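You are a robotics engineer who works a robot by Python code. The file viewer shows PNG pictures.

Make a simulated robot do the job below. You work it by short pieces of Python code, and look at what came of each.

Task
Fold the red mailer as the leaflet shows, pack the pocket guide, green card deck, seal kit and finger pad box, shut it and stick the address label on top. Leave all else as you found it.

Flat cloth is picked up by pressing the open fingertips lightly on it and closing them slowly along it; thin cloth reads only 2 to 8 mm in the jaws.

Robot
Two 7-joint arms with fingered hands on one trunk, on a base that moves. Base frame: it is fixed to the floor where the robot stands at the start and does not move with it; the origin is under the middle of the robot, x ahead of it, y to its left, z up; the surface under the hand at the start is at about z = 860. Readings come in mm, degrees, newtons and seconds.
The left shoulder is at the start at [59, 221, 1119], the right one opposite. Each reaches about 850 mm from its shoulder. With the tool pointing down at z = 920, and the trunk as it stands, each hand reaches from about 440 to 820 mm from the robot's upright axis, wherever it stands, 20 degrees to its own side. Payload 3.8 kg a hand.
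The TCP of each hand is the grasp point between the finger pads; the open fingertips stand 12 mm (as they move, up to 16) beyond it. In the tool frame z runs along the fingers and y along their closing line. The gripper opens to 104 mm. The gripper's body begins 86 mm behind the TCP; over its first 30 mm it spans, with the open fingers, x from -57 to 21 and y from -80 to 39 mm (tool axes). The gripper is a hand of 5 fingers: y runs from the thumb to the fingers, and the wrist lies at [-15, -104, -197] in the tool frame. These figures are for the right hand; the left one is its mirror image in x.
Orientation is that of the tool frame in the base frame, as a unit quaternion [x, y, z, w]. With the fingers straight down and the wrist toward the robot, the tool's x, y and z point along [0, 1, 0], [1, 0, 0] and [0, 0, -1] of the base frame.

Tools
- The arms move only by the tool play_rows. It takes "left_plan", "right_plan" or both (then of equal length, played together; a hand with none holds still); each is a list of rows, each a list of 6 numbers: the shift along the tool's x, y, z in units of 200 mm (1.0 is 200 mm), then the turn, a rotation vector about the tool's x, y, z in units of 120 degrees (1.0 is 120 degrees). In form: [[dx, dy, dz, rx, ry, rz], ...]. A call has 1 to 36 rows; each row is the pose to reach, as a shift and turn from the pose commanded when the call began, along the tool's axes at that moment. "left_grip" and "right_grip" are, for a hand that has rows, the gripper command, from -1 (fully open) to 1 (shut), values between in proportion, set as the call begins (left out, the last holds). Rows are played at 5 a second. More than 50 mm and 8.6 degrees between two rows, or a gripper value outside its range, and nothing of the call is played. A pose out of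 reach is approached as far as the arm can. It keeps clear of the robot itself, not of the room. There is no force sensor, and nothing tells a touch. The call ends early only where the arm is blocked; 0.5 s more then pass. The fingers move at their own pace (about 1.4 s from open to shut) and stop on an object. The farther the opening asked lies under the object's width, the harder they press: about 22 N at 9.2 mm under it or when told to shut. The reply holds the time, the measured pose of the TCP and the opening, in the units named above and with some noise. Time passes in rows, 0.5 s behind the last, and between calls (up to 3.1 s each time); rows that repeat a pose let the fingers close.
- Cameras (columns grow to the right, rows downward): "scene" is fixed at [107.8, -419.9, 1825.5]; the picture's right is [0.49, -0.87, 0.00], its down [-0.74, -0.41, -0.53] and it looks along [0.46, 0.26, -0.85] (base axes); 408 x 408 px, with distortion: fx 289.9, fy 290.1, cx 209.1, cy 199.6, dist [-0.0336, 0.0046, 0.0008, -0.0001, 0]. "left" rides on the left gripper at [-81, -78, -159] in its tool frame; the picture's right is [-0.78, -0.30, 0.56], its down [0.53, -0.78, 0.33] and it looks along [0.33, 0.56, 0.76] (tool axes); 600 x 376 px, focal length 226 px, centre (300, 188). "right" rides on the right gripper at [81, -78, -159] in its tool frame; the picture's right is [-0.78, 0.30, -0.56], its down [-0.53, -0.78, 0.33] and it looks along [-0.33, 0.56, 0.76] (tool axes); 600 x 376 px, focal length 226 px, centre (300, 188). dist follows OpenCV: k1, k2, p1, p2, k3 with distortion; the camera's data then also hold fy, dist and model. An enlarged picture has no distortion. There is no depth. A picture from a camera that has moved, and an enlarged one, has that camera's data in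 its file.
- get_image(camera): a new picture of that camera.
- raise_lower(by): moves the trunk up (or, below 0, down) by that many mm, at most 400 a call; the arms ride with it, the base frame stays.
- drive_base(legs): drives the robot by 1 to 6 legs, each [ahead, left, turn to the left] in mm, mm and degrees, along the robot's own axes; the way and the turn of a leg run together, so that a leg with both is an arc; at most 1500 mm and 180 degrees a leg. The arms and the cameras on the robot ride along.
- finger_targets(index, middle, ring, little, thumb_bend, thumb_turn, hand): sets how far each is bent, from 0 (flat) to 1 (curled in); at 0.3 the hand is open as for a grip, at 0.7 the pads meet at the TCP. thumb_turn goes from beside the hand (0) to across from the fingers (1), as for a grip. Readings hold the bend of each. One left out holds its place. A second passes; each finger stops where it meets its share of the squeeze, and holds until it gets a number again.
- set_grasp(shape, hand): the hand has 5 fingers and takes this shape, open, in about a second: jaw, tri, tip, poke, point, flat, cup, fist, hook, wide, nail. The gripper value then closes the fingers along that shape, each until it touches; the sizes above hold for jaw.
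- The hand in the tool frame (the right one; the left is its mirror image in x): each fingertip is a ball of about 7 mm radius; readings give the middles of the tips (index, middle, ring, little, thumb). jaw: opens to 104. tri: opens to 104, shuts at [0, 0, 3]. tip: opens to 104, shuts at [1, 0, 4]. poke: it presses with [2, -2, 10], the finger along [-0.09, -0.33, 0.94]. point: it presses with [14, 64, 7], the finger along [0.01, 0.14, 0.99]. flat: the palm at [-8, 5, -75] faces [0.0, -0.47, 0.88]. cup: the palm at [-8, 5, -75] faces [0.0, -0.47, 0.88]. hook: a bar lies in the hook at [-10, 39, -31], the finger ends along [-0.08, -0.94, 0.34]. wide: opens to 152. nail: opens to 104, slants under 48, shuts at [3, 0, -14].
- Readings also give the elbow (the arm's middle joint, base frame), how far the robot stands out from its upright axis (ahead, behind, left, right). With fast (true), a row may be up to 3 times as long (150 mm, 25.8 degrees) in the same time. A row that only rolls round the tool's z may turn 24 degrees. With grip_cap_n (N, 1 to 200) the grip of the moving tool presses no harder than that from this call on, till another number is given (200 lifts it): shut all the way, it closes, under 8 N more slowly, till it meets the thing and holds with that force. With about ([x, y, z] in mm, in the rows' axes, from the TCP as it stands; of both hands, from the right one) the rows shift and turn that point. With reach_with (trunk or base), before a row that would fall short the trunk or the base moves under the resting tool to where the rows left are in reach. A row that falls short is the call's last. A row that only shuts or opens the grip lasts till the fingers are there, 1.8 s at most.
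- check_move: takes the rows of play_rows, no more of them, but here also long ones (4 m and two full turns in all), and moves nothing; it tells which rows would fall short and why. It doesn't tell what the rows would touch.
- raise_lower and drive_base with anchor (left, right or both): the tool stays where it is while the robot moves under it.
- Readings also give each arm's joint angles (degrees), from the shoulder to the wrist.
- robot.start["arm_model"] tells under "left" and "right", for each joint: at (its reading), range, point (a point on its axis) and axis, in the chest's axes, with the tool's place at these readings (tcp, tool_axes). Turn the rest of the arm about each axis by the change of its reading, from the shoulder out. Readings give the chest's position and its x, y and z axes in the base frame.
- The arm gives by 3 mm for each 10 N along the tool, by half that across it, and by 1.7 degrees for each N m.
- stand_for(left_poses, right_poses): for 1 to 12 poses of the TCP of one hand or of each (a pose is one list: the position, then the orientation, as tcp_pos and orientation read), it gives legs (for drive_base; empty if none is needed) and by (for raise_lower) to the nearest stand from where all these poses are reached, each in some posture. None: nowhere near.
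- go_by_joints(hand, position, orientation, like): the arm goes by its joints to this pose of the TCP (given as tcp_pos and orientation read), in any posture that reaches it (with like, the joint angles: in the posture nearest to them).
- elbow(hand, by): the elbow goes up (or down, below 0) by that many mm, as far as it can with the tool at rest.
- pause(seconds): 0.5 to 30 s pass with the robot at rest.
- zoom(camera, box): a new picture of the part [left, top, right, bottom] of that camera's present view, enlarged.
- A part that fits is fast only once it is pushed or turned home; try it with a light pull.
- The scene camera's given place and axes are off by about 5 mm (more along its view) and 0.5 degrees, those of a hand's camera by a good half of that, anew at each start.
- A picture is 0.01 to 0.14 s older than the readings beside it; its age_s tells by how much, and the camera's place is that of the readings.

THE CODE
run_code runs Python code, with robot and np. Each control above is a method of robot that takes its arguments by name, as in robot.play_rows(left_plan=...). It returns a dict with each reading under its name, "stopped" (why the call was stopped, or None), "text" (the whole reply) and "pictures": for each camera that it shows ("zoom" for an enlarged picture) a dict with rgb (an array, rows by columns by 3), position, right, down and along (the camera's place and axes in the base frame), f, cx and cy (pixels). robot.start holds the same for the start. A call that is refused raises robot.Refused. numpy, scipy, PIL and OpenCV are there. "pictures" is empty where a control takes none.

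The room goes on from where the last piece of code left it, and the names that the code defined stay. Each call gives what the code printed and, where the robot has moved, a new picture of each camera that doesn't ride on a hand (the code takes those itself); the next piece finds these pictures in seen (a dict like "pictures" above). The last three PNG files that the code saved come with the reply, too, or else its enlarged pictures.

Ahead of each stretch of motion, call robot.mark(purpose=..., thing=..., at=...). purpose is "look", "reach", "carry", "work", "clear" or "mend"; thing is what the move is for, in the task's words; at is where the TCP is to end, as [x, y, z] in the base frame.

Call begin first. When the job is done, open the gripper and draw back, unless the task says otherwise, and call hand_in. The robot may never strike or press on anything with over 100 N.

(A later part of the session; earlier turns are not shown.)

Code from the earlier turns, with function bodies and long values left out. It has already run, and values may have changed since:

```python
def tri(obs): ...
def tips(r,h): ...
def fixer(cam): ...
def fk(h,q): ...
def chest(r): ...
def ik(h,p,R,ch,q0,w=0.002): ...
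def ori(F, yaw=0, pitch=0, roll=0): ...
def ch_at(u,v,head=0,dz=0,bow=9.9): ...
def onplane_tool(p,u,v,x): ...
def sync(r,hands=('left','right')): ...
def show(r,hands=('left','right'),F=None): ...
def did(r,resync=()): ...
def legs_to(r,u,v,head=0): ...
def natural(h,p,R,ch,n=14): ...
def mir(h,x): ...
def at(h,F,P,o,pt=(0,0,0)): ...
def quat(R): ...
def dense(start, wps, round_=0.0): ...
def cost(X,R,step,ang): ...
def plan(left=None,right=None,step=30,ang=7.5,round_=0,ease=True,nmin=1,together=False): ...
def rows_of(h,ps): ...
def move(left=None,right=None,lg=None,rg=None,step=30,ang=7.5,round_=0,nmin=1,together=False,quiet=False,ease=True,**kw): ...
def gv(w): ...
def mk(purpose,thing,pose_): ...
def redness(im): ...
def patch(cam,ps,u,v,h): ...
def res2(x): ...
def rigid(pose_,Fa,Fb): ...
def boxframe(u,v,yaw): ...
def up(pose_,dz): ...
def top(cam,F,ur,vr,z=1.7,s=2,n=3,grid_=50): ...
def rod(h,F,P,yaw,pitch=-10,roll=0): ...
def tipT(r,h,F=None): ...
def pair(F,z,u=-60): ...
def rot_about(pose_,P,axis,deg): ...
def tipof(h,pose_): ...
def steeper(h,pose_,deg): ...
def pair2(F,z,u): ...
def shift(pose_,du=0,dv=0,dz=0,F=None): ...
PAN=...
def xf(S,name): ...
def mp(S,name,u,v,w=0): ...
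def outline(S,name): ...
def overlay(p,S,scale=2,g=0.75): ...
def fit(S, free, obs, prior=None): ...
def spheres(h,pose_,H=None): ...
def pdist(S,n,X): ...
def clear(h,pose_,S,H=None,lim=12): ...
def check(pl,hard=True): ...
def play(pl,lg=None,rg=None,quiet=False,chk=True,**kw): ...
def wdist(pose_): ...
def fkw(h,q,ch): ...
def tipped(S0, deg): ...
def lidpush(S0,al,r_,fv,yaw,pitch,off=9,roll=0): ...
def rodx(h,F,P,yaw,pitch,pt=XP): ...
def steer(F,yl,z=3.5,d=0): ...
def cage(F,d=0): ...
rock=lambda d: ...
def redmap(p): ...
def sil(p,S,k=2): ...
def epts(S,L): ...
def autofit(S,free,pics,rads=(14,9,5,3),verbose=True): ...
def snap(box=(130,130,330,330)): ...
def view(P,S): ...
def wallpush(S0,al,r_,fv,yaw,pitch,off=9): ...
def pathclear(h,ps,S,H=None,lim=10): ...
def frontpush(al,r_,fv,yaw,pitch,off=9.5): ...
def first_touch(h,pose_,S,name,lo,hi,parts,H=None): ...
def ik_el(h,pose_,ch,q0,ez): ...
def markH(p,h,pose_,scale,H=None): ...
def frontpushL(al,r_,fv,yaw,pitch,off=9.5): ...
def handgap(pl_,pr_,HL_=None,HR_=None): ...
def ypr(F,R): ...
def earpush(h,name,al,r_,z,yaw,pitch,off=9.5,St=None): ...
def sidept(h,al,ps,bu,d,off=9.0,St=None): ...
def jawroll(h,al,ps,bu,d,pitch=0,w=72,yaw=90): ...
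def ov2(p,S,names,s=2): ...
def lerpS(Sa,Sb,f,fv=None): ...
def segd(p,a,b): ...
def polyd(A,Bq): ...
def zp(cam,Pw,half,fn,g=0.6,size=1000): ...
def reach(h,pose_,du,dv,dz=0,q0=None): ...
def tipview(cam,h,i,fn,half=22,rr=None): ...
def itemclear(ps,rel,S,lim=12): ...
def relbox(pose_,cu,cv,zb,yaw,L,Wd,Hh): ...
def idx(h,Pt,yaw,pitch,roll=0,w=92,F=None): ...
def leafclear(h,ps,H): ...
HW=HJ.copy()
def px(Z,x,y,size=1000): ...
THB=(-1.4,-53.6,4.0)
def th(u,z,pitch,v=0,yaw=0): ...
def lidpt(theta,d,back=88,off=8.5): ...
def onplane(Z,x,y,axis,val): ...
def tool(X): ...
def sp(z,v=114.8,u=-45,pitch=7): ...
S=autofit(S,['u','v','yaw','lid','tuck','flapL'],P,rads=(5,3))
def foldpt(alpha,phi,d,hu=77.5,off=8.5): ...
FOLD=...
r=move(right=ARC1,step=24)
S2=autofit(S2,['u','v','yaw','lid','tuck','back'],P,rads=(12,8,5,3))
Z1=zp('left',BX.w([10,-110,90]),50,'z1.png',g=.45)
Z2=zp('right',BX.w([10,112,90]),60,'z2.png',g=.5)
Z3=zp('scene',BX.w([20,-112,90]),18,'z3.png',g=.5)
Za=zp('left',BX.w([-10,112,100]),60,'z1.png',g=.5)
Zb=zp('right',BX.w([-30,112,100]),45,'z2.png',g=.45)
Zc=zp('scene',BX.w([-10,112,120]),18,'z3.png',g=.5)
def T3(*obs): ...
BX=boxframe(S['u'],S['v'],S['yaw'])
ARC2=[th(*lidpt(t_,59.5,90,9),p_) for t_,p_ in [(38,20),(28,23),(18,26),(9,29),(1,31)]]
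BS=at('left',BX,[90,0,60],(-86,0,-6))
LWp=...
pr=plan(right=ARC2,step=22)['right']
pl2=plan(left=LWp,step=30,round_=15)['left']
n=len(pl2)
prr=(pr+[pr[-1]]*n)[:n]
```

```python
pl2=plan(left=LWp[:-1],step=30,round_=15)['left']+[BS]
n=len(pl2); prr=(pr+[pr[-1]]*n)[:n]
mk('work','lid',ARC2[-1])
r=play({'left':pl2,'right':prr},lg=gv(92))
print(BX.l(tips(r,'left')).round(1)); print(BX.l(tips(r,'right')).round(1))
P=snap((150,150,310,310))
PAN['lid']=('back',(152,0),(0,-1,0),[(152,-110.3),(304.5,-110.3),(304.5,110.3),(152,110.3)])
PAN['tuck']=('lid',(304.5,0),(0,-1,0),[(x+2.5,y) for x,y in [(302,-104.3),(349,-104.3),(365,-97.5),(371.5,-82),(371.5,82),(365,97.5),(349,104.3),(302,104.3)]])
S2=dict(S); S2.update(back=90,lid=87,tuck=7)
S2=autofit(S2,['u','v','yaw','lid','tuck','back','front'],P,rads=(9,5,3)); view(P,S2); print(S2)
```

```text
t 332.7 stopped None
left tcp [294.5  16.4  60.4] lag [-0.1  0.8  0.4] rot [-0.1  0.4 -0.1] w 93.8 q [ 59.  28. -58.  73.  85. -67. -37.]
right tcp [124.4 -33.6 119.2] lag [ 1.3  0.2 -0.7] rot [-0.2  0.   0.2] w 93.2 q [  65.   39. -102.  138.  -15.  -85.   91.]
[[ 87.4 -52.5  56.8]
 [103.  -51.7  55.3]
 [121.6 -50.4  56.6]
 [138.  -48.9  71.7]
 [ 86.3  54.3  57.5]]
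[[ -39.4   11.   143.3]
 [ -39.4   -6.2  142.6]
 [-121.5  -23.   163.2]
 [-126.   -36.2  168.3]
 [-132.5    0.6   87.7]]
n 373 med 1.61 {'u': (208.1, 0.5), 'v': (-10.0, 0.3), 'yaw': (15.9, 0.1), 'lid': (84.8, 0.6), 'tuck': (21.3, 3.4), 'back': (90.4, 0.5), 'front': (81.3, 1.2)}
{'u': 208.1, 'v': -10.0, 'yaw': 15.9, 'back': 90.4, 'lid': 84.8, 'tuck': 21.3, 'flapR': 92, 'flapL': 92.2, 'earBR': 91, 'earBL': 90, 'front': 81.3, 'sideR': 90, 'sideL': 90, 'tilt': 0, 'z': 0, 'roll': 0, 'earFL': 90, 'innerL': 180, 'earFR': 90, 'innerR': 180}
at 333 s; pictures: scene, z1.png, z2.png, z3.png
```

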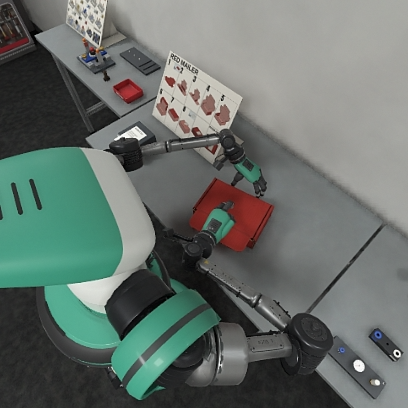

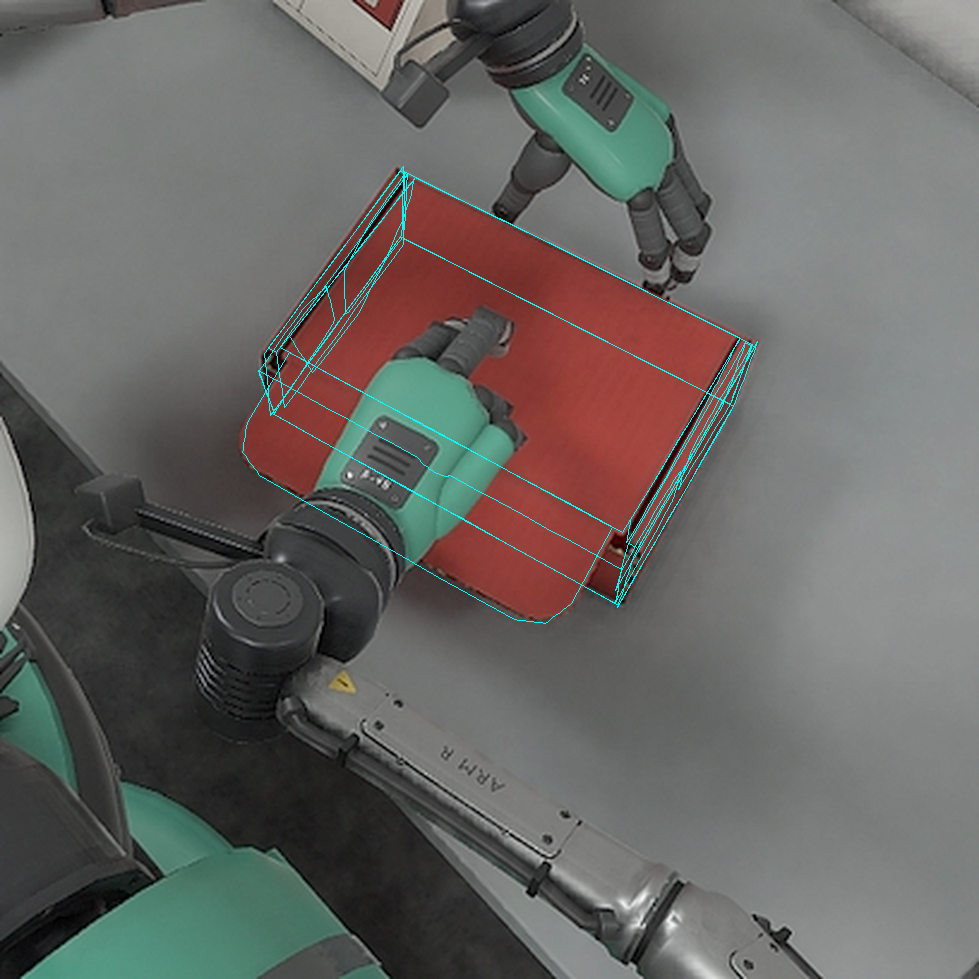

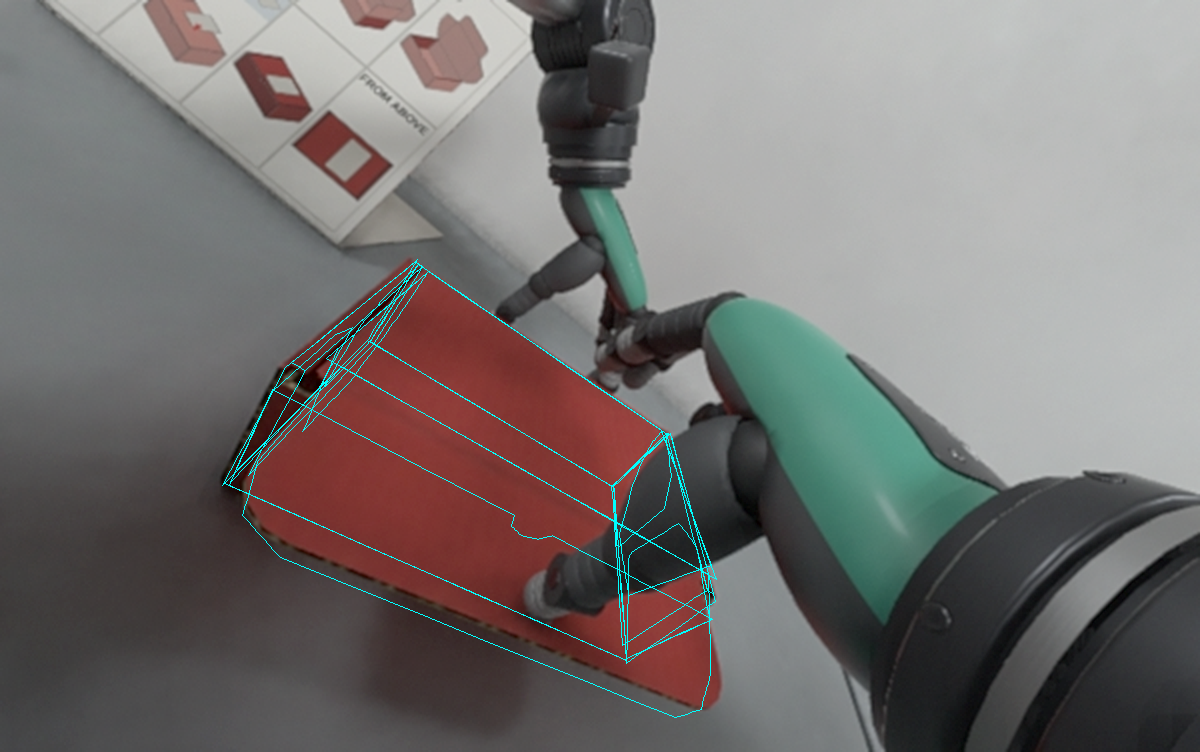

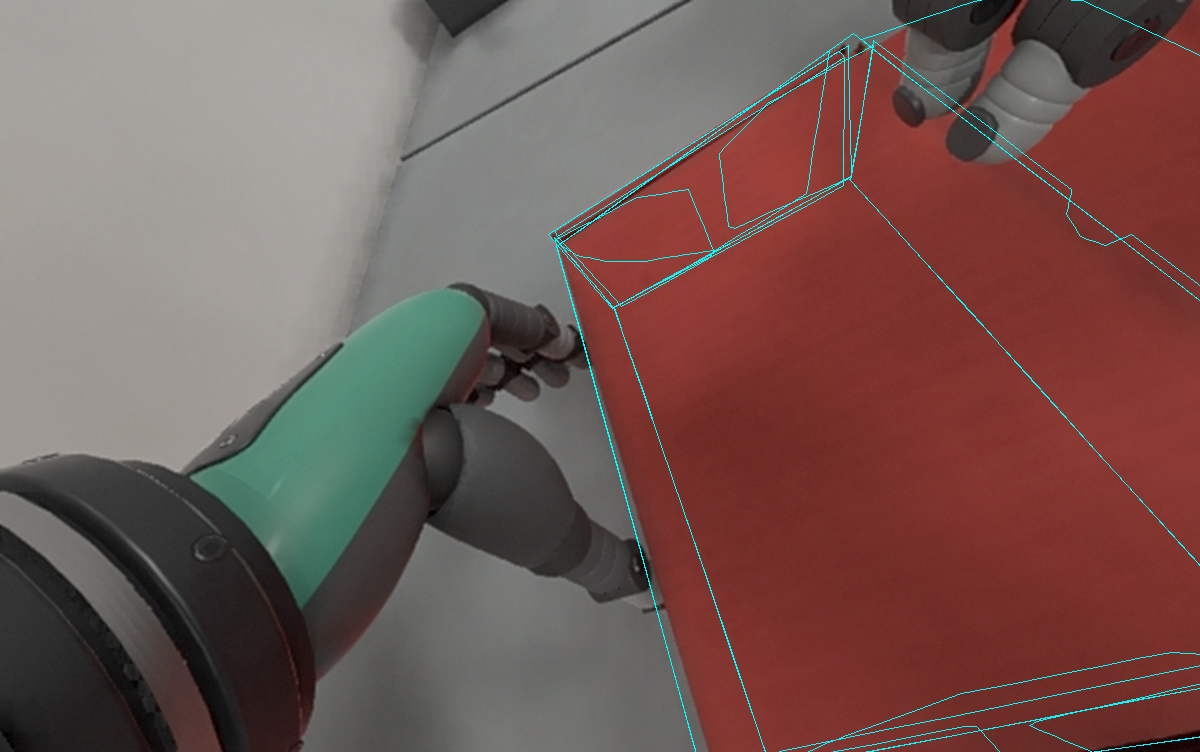

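```python
Za=zp('right',BX.w([-78,110,76]),32,'z1.png',g=.5)
Zb=zp('scene',BX.w([-78,110,76]),8,'z2.png',g=.5)
Zc=zp('scene',BX.w([-85,-105,76]),8,'z3.png',g=.5)
```

```text
at 333 s; pictures: z1.png, z2.png, z3.png
```

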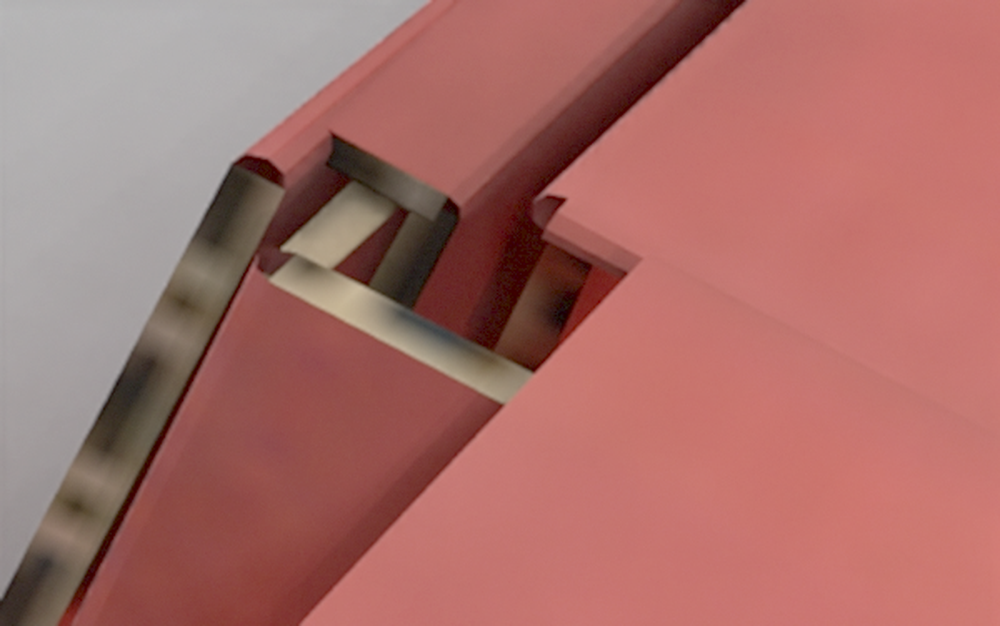

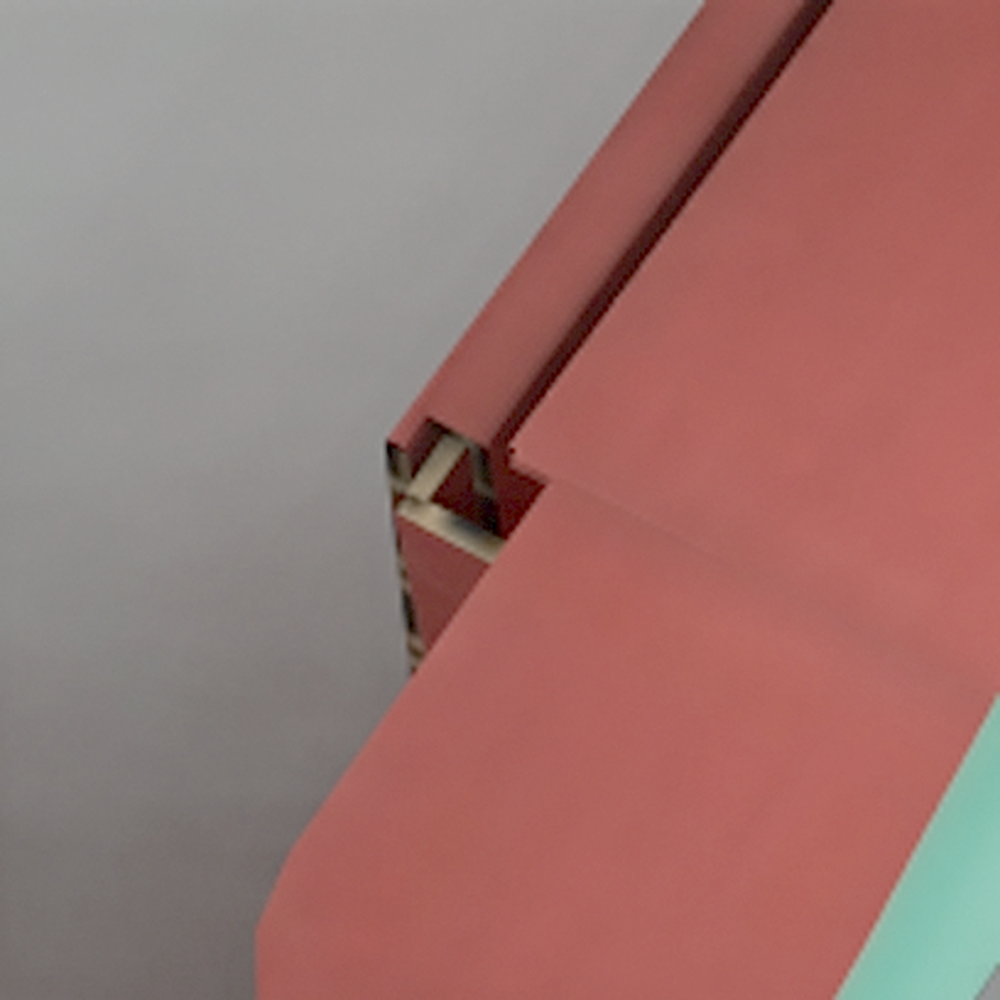

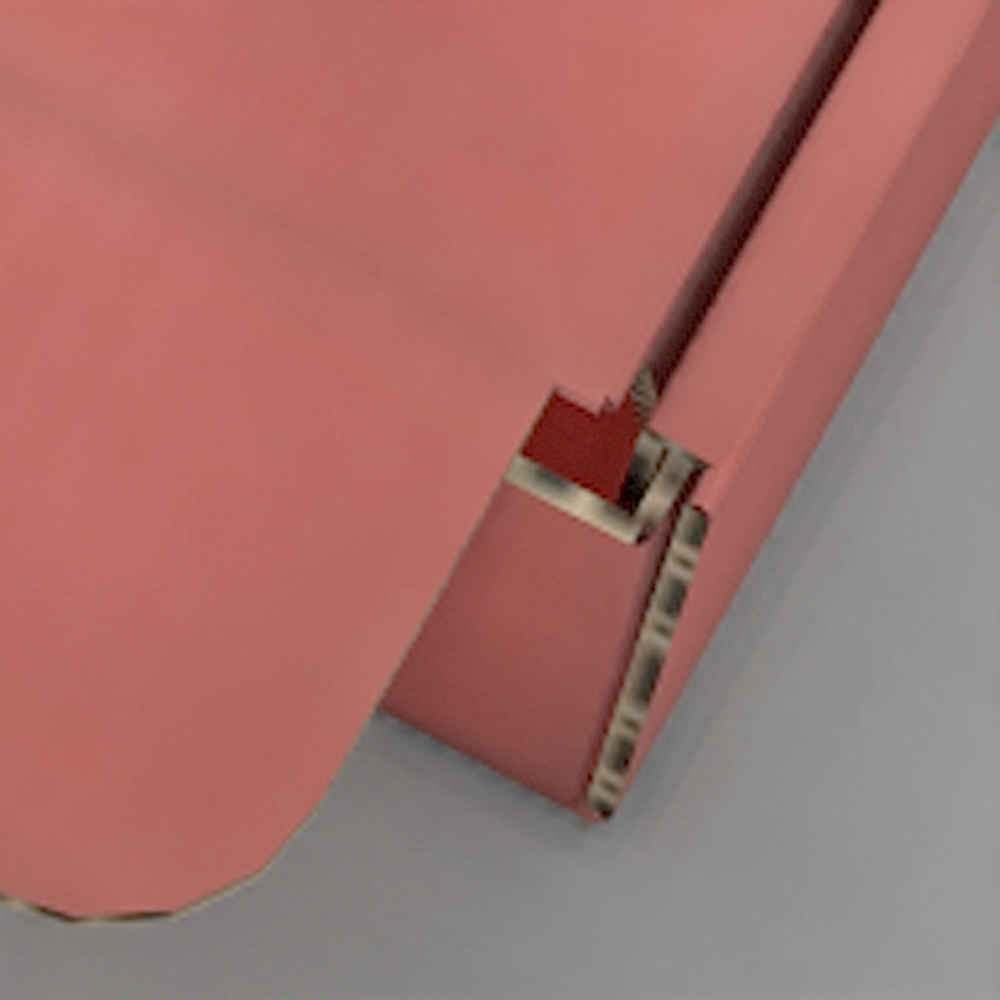

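```python
print('crease',T3((Za,642,259),(Zb,551,481)))
print('front wall outer top corner',T3((Za,268,281),(Zb,400,515)))
print('spine outer corner',T3((Za,332,132),(Zb,428,416)))
print('side wall top corner',T3((Za,236,163),(Zb,388,440)))
for nm,(x,y) in (('crease',(557,387)),('front',(637,543)),('spine',(712,465)),('bottom',(603,820))):
    print(nm,[onplane(Zc,x,y,2,z).round(1) for z in ((76,80) if nm!='bottom' else (1,))])
for nm,(x,y) in (('crease',(551,481)),('front',(400,515)),('spine',(428,416))):
    print(nm,[onplane(Zb,x,y,2,z).round(1) for z in (76,80)])
Zl=zp('left',BX.w([82,0,66]),110,'z1.png',g=.5)
```

```text
crease (array([-76. , 105.6,  81.5]), array([0.4, 0.4]))
front wall outer top corner (array([-84.2, 117.8,  76.3]), array([0.5, 0.5]))
spine outer corner (array([-74.4, 120.8,  77.8]), array([0.5, 0.5]))
side wall top corner (array([-78. , 123.1,  76.4]), array([0.4, 0.4]))
crease [array([ -72.4, -104.5,   76. ]), array([ -74.3, -105. ,   80. ])]
front [array([ -82.3, -117.6,   76. ]), array([ -84.1, -117.9,   80. ])]
spine [array([ -72.1, -119.9,   76. ]), array([ -73.9, -120.3,   80. ])]
bottom [array([ -75.8, -121. ,    1. ])]
crease [array([-73.7, 107. ,  76. ]), array([-75.5, 105.7,  80. ])]
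front [array([-84.2, 117.4,  76. ]), array([-86., 116.,  80.])]
spine [array([-73.7, 121. ,  76. ]), array([-75.5, 119.6,  80. ])]
at 333 s; pictures: z1.png
```

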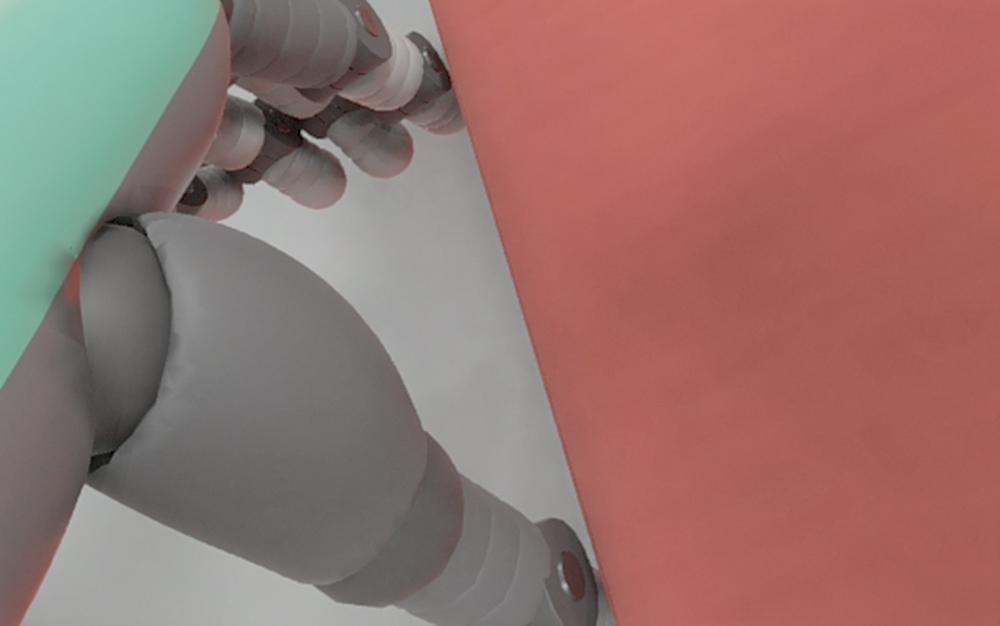

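```python
def foldpose(alpha,phi=None,Q=(-81,75.5),pitch=32,d=None):
    a=np.radians(alpha); C=np.array([77.5-152.5*np.cos(a),77+152.5*np.sin(a)])
    if phi is None:
        w=C-np.array(Q); phi=np.degrees(np.arctan2(w[1],w[0])-np.arcsin(1.3/np.linalg.norm(w)))
    f=np.radians(phi); d=57.5-7*(f-np.radians(3)) if d is None else d
    t=C+d*np.array([-np.cos(f),-np.sin(f)])+8.7*np.array([-np.sin(f),np.cos(f)])
    tip=C+69.5*np.array([-np.cos(f),-np.sin(f)])
    return th(t[0],t[1],pitch),(round(phi,1),t.round(1).tolist(),tip.round(1).tolist())
FB=[foldpose(a_) for a_ in (0.5,1,2,3,4.5,6,8,10,15,20,24,27.5)]
for f in FB: print(f[1])
pf=plan(right=[f[0] for f in FB],step=9.5)
print(len(pf['right']))
mk('work','lid tuck',FB[-1][0])
r=play(pf)
print(BX.l(tips(r,'right'))[[0,4]].round(1),BX.l(tips(r,'left'))[[0,4]].round(1))
P=snap((150,150,310,310))
S2=dict(S); S2.update(back=90,lid=62.5,tuck=98,front=87)
view(P,S2)
```

```text
(np.float64(13.9), [-131.6, 73.2], [-142.4, 61.6])
(np.float64(24.4), [-128.5, 64.9], [-138.3, 50.9])
(np.float64(40.1), [-121.0, 54.9], [-128.1, 37.6])
(np.float64(50.2), [-114.6, 50.8], [-119.3, 31.6])
(np.float64(59.3), [-107.8, 49.9], [-110.0, 29.2])
(np.float64(64.6), [-103.4, 51.5], [-104.0, 30.1])
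(np.float64(68.7), [-99.6, 55.3], [-98.8, 33.5])
(np.float64(70.9), [-97.0, 59.8], [-95.4, 37.8])
(np.float64(73.0), [-92.5, 72.2], [-90.2, 50.0])
(np.float64(72.9), [-88.6, 84.9], [-86.3, 62.7])
(np.float64(72.1), [-85.2, 95.0], [-83.2, 72.9])
(np.float64(71.1), [-81.9, 103.7], [-80.3, 81.7])
13
t 335.8 stopped None
left tcp [294.6  16.5  60.5] lag [-0.   0.9  0.5] rot [-0.1  0.5 -0.1] w 90.1 q [ 59.  29. -58.  74.  85. -67. -37.]
right tcp [172.5 -20.  135.1] lag [ 1.6 -0.4 -0.4] rot [-0.3  0.3  0.2] w 92.8 q [ 68.  37. -97. 132.  -8. -80.  89.]
[[ 10.3  10.4 159.8]
 [-80.9   0.2 104.2]] [[ 87.5 -52.4  56.9]
 [ 84.6  55.3  57.9]]
at 336 s; pictures: scene, z1.png, z2.png, z3.png
```

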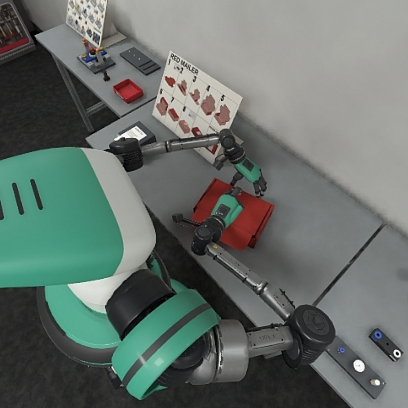

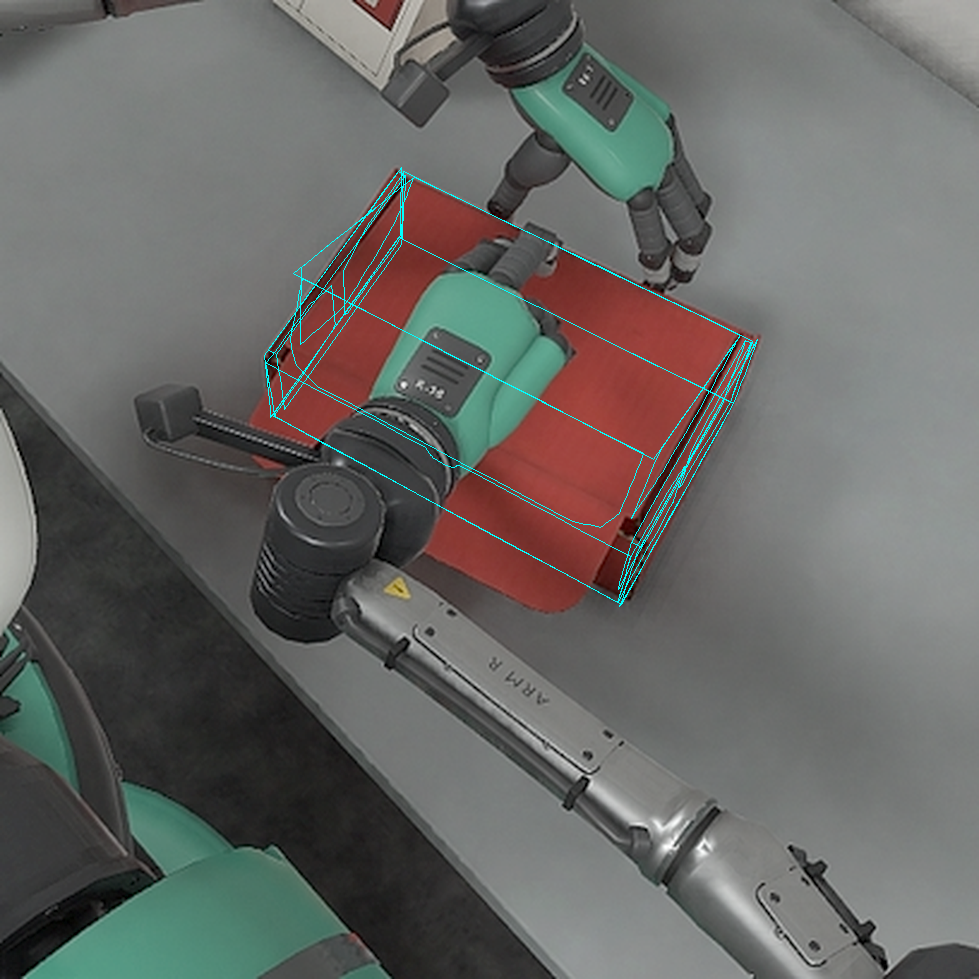

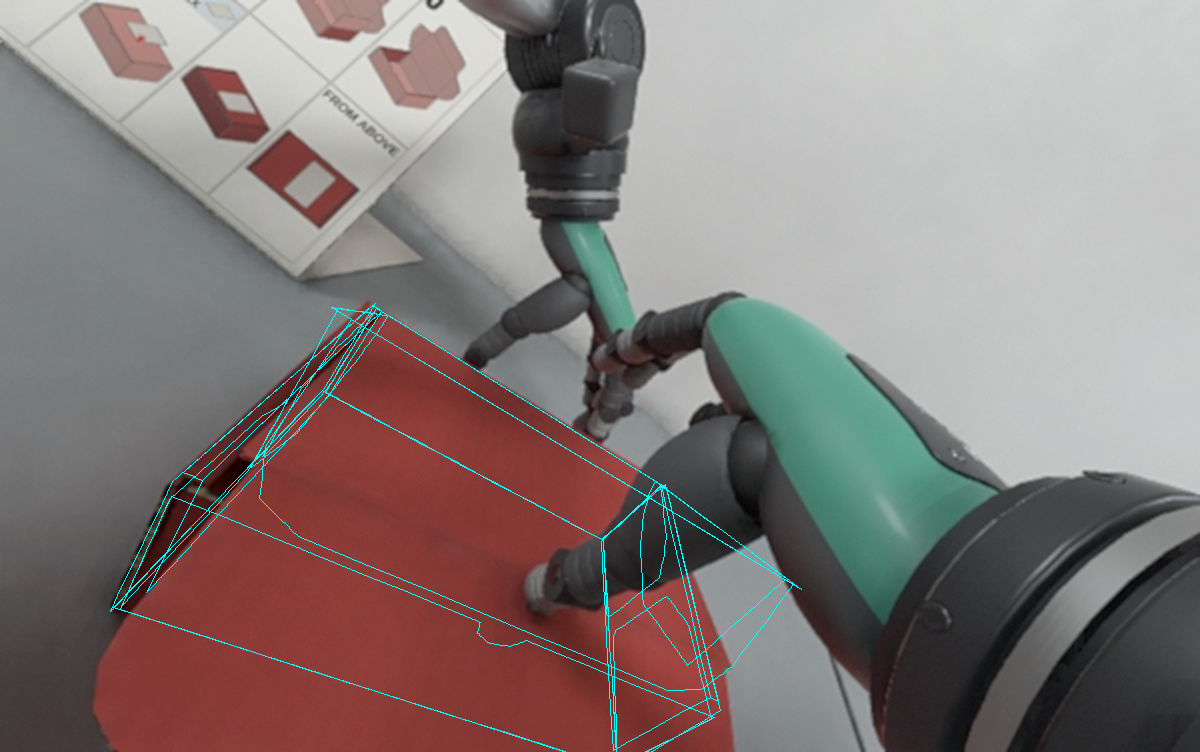

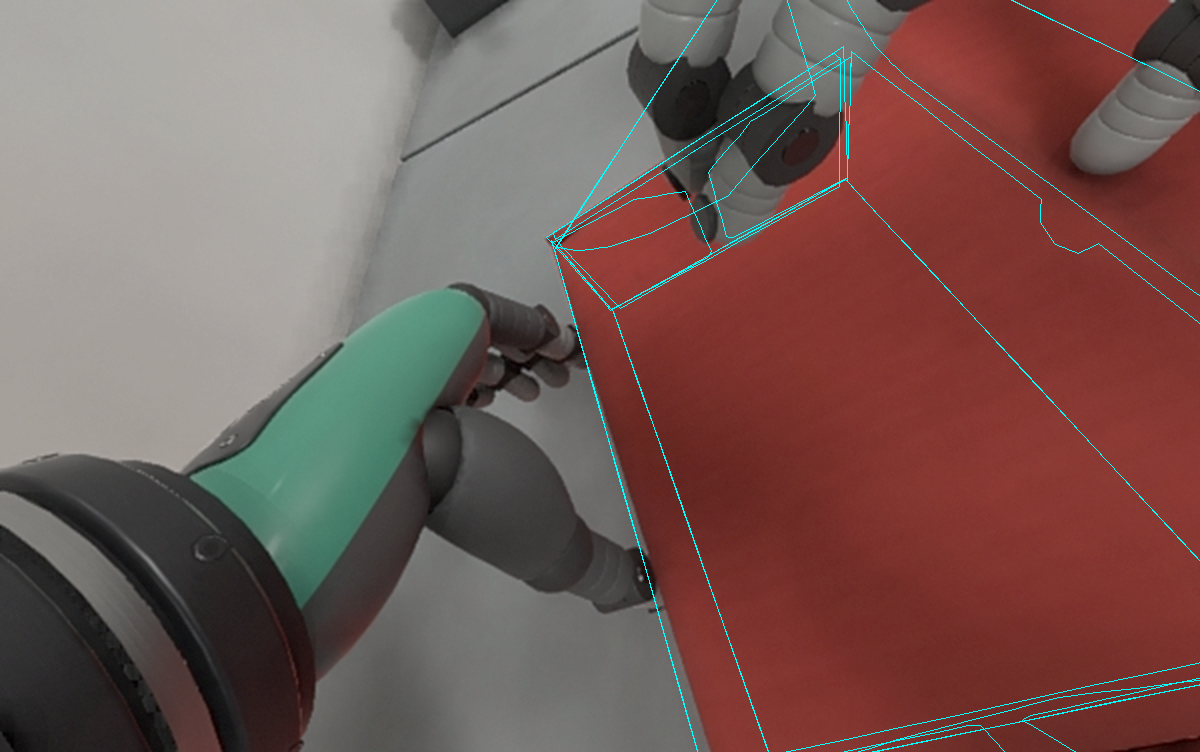

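```python
Za=zp('right',BX.w([-78,110,82]),40,'z1.png',g=.5)
Zb=zp('scene',BX.w([-95,105,80]),8,'z2.png',g=.5)
Zc=zp('scene',BX.w([-95,-105,80]),8,'z3.png',g=.5)
```

```text
at 336 s; pictures: z1.png, z2.png, z3.png
```

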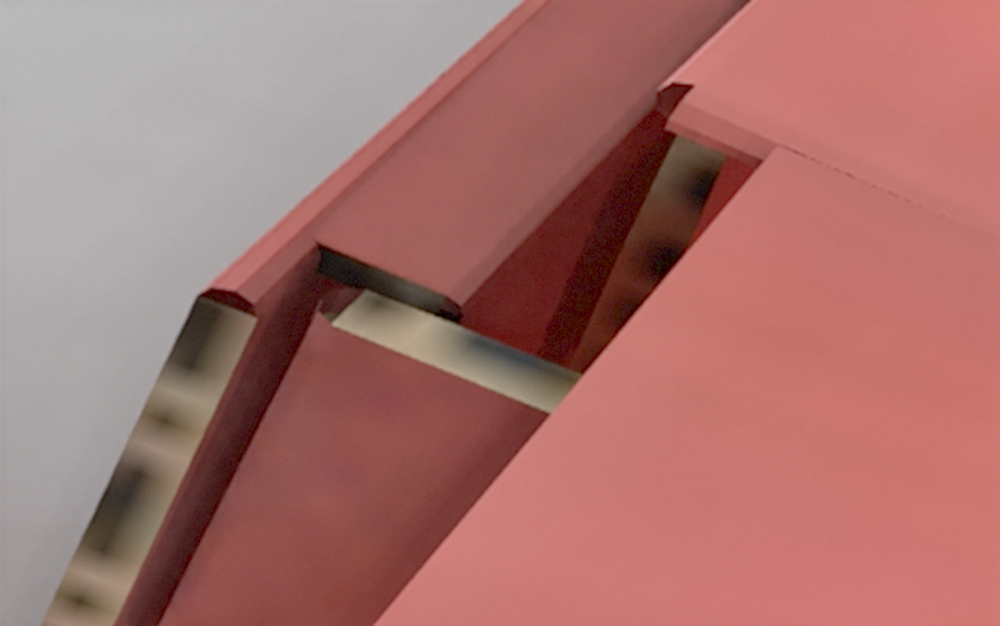

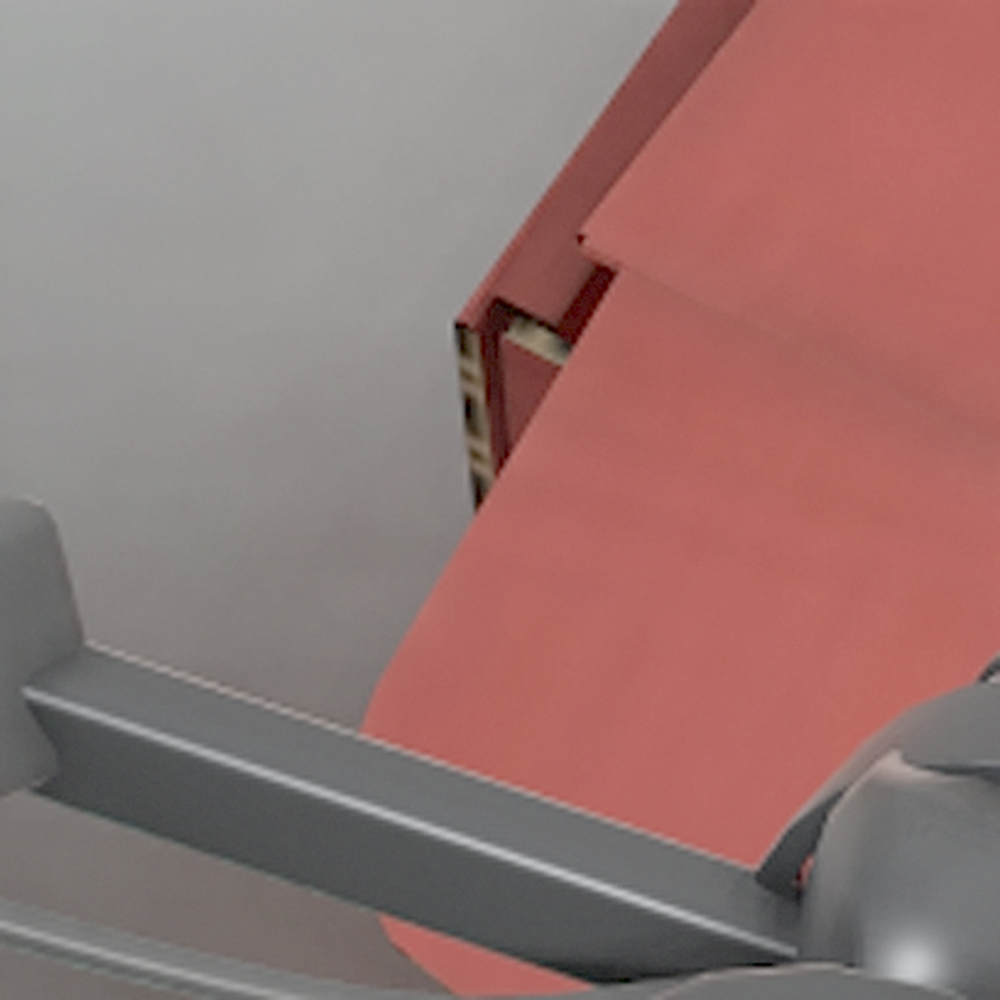

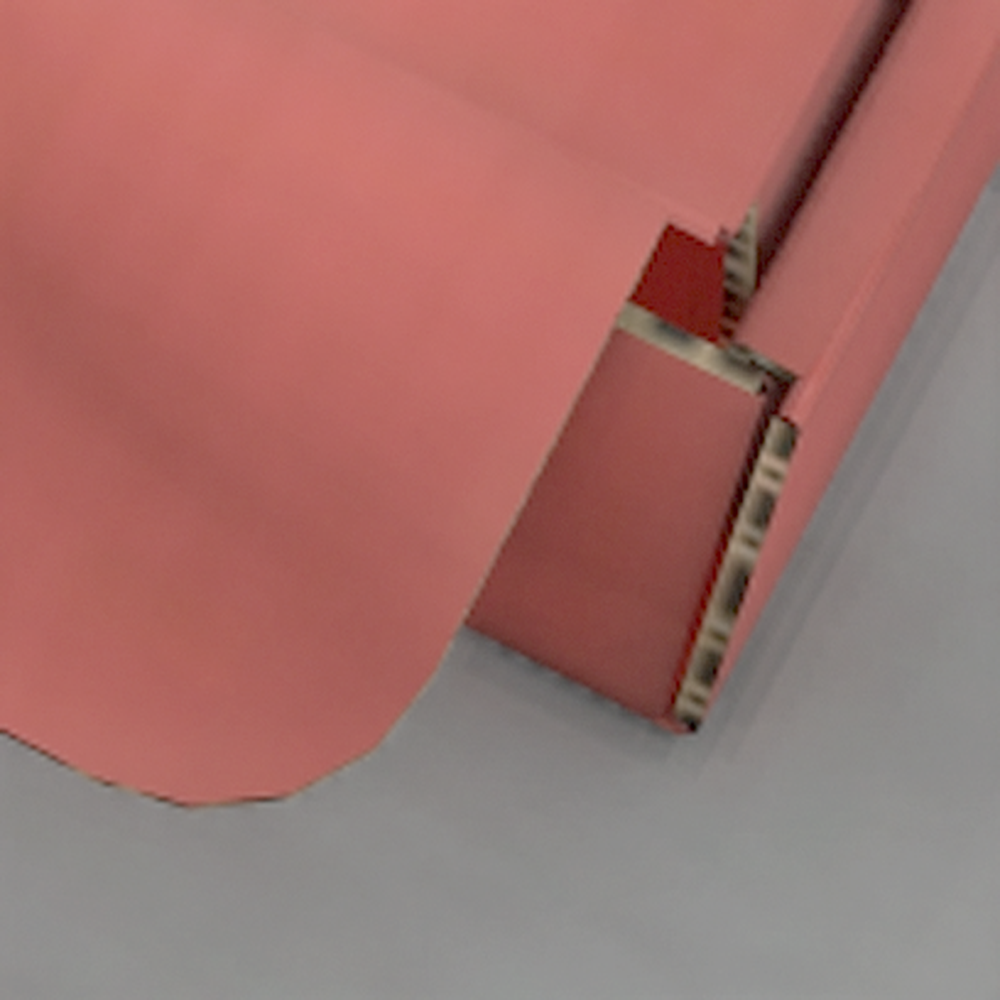

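```python
print('crease',T3((Za,778,146),(Zb,620,268)))
print('front wall outer top corner',T3((Za,331,323),(Zb,505,334)))
print('spine outer corner',T3((Za,317,241),(Zb,497,297)))
print('tuck left edge in right cam',onplane(Za,778,146,1,105.3).round(1),onplane(Za,375,626,1,105.3).round(1))
Zw=P[1]
S2=dict(S); S2.update(back=90,lid=85,tuck=15,front=91)
S2=autofit(S2,['u','v','yaw','lid','tuck','back'],P,rads=(12,8,5,3)); view(P,S2); print(S2)
```

```text
crease (array([-75. , 103.4,  96.5]), array([0.3, 0.3]))
front wall outer top corner (array([-76.6, 116.5,  74.4]), array([0.2, 0.2]))
spine outer corner (array([-74. , 119.1,  75.8]), array([0.5, 0.5]))
tuck left edge in right cam [-66.3 105.3  86.5] [-90.5 105.3  75.9]
n 310 med 1.4 {'u': (210.0, 0.6), 'v': (-11.4, 0.3), 'yaw': (17.2, 0.2), 'lid': (82.2, 0.6), 'tuck': (22.7, 7.2), 'back': (90.2, 0.5)}
{'u': 210.0, 'v': -11.4, 'yaw': 17.2, 'back': 90.2, 'lid': 82.2, 'tuck': 22.7, 'flapR': 92, 'flapL': 92.2, 'earBR': 91, 'earBL': 90, 'front': 91, 'sideR': 90, 'sideL': 90, 'tilt': 0, 'z': 0, 'roll': 0, 'earFL': 90, 'innerL': 180, 'earFR': 90, 'innerR': 180}
at 336 s; pictures: z1.png, z2.png, z3.png
```

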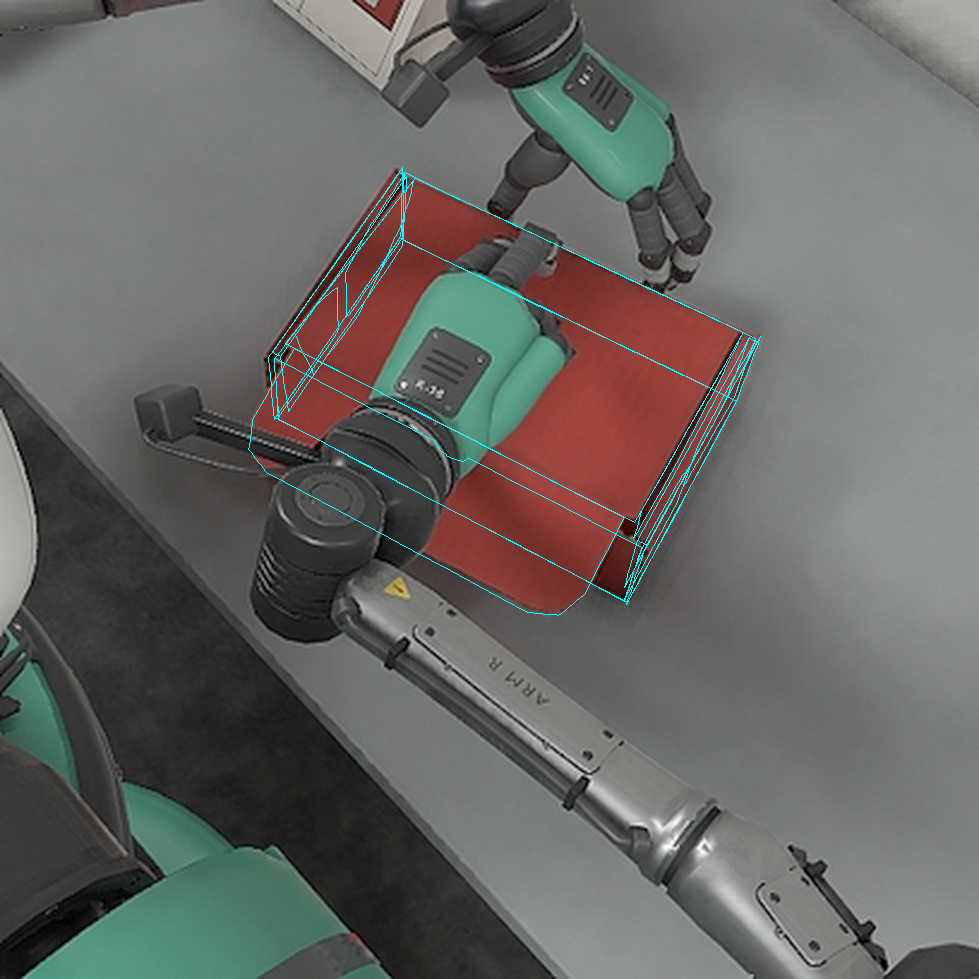

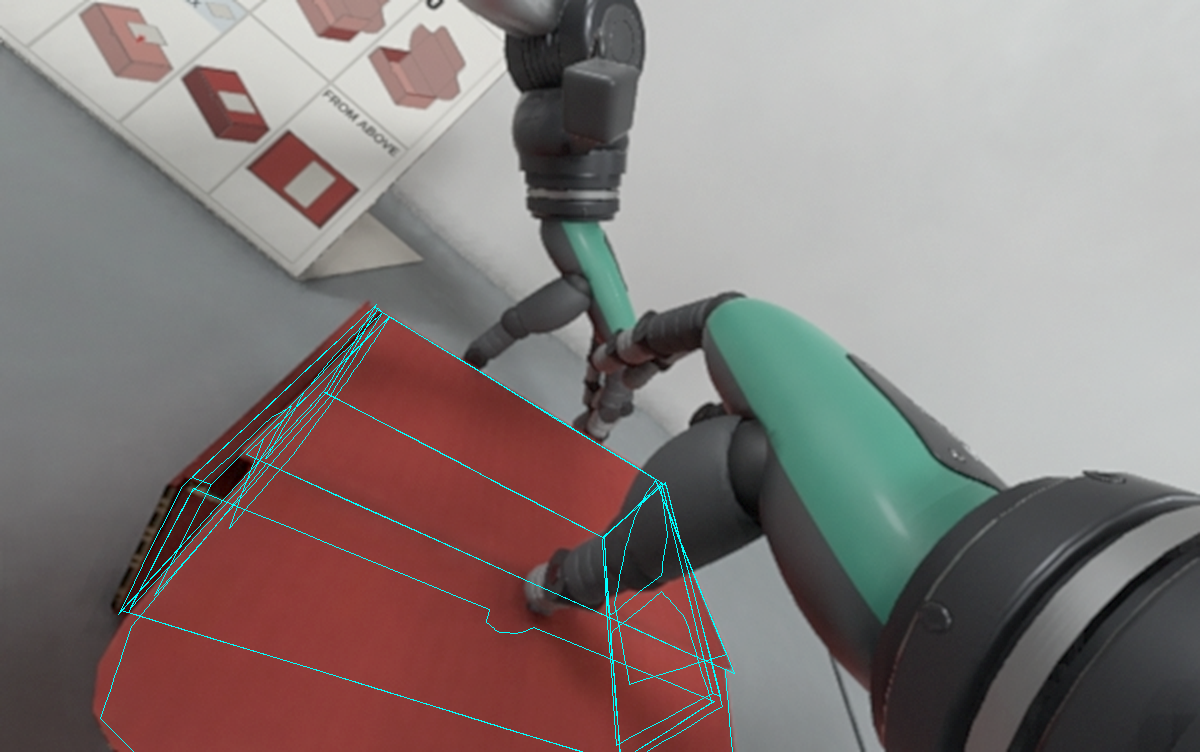

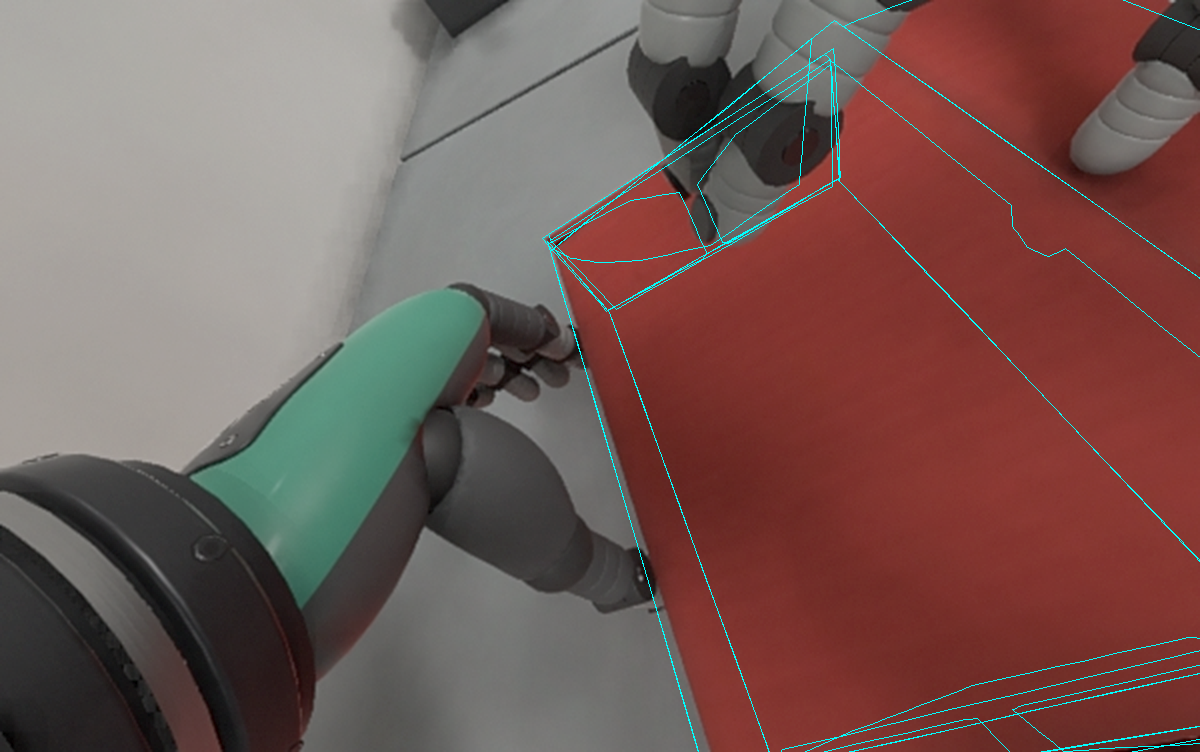

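```python
tt=tips(r,'right')[4]
Za=zp('right',tt,32,'z1.png',g=.5)
Zb=zp('left',tt,45,'z2.png',g=.5)
Zc=zp('scene',BX.w([-10,-112,85]),16,'z3.png',g=.5)
print(onplane(P[1],97*1000/1200,712*1000/1200,1,98).round(1))
```

```text
[-123.3   98.    49.1]
at 336 s; pictures: z1.png, z2.png, z3.png
```

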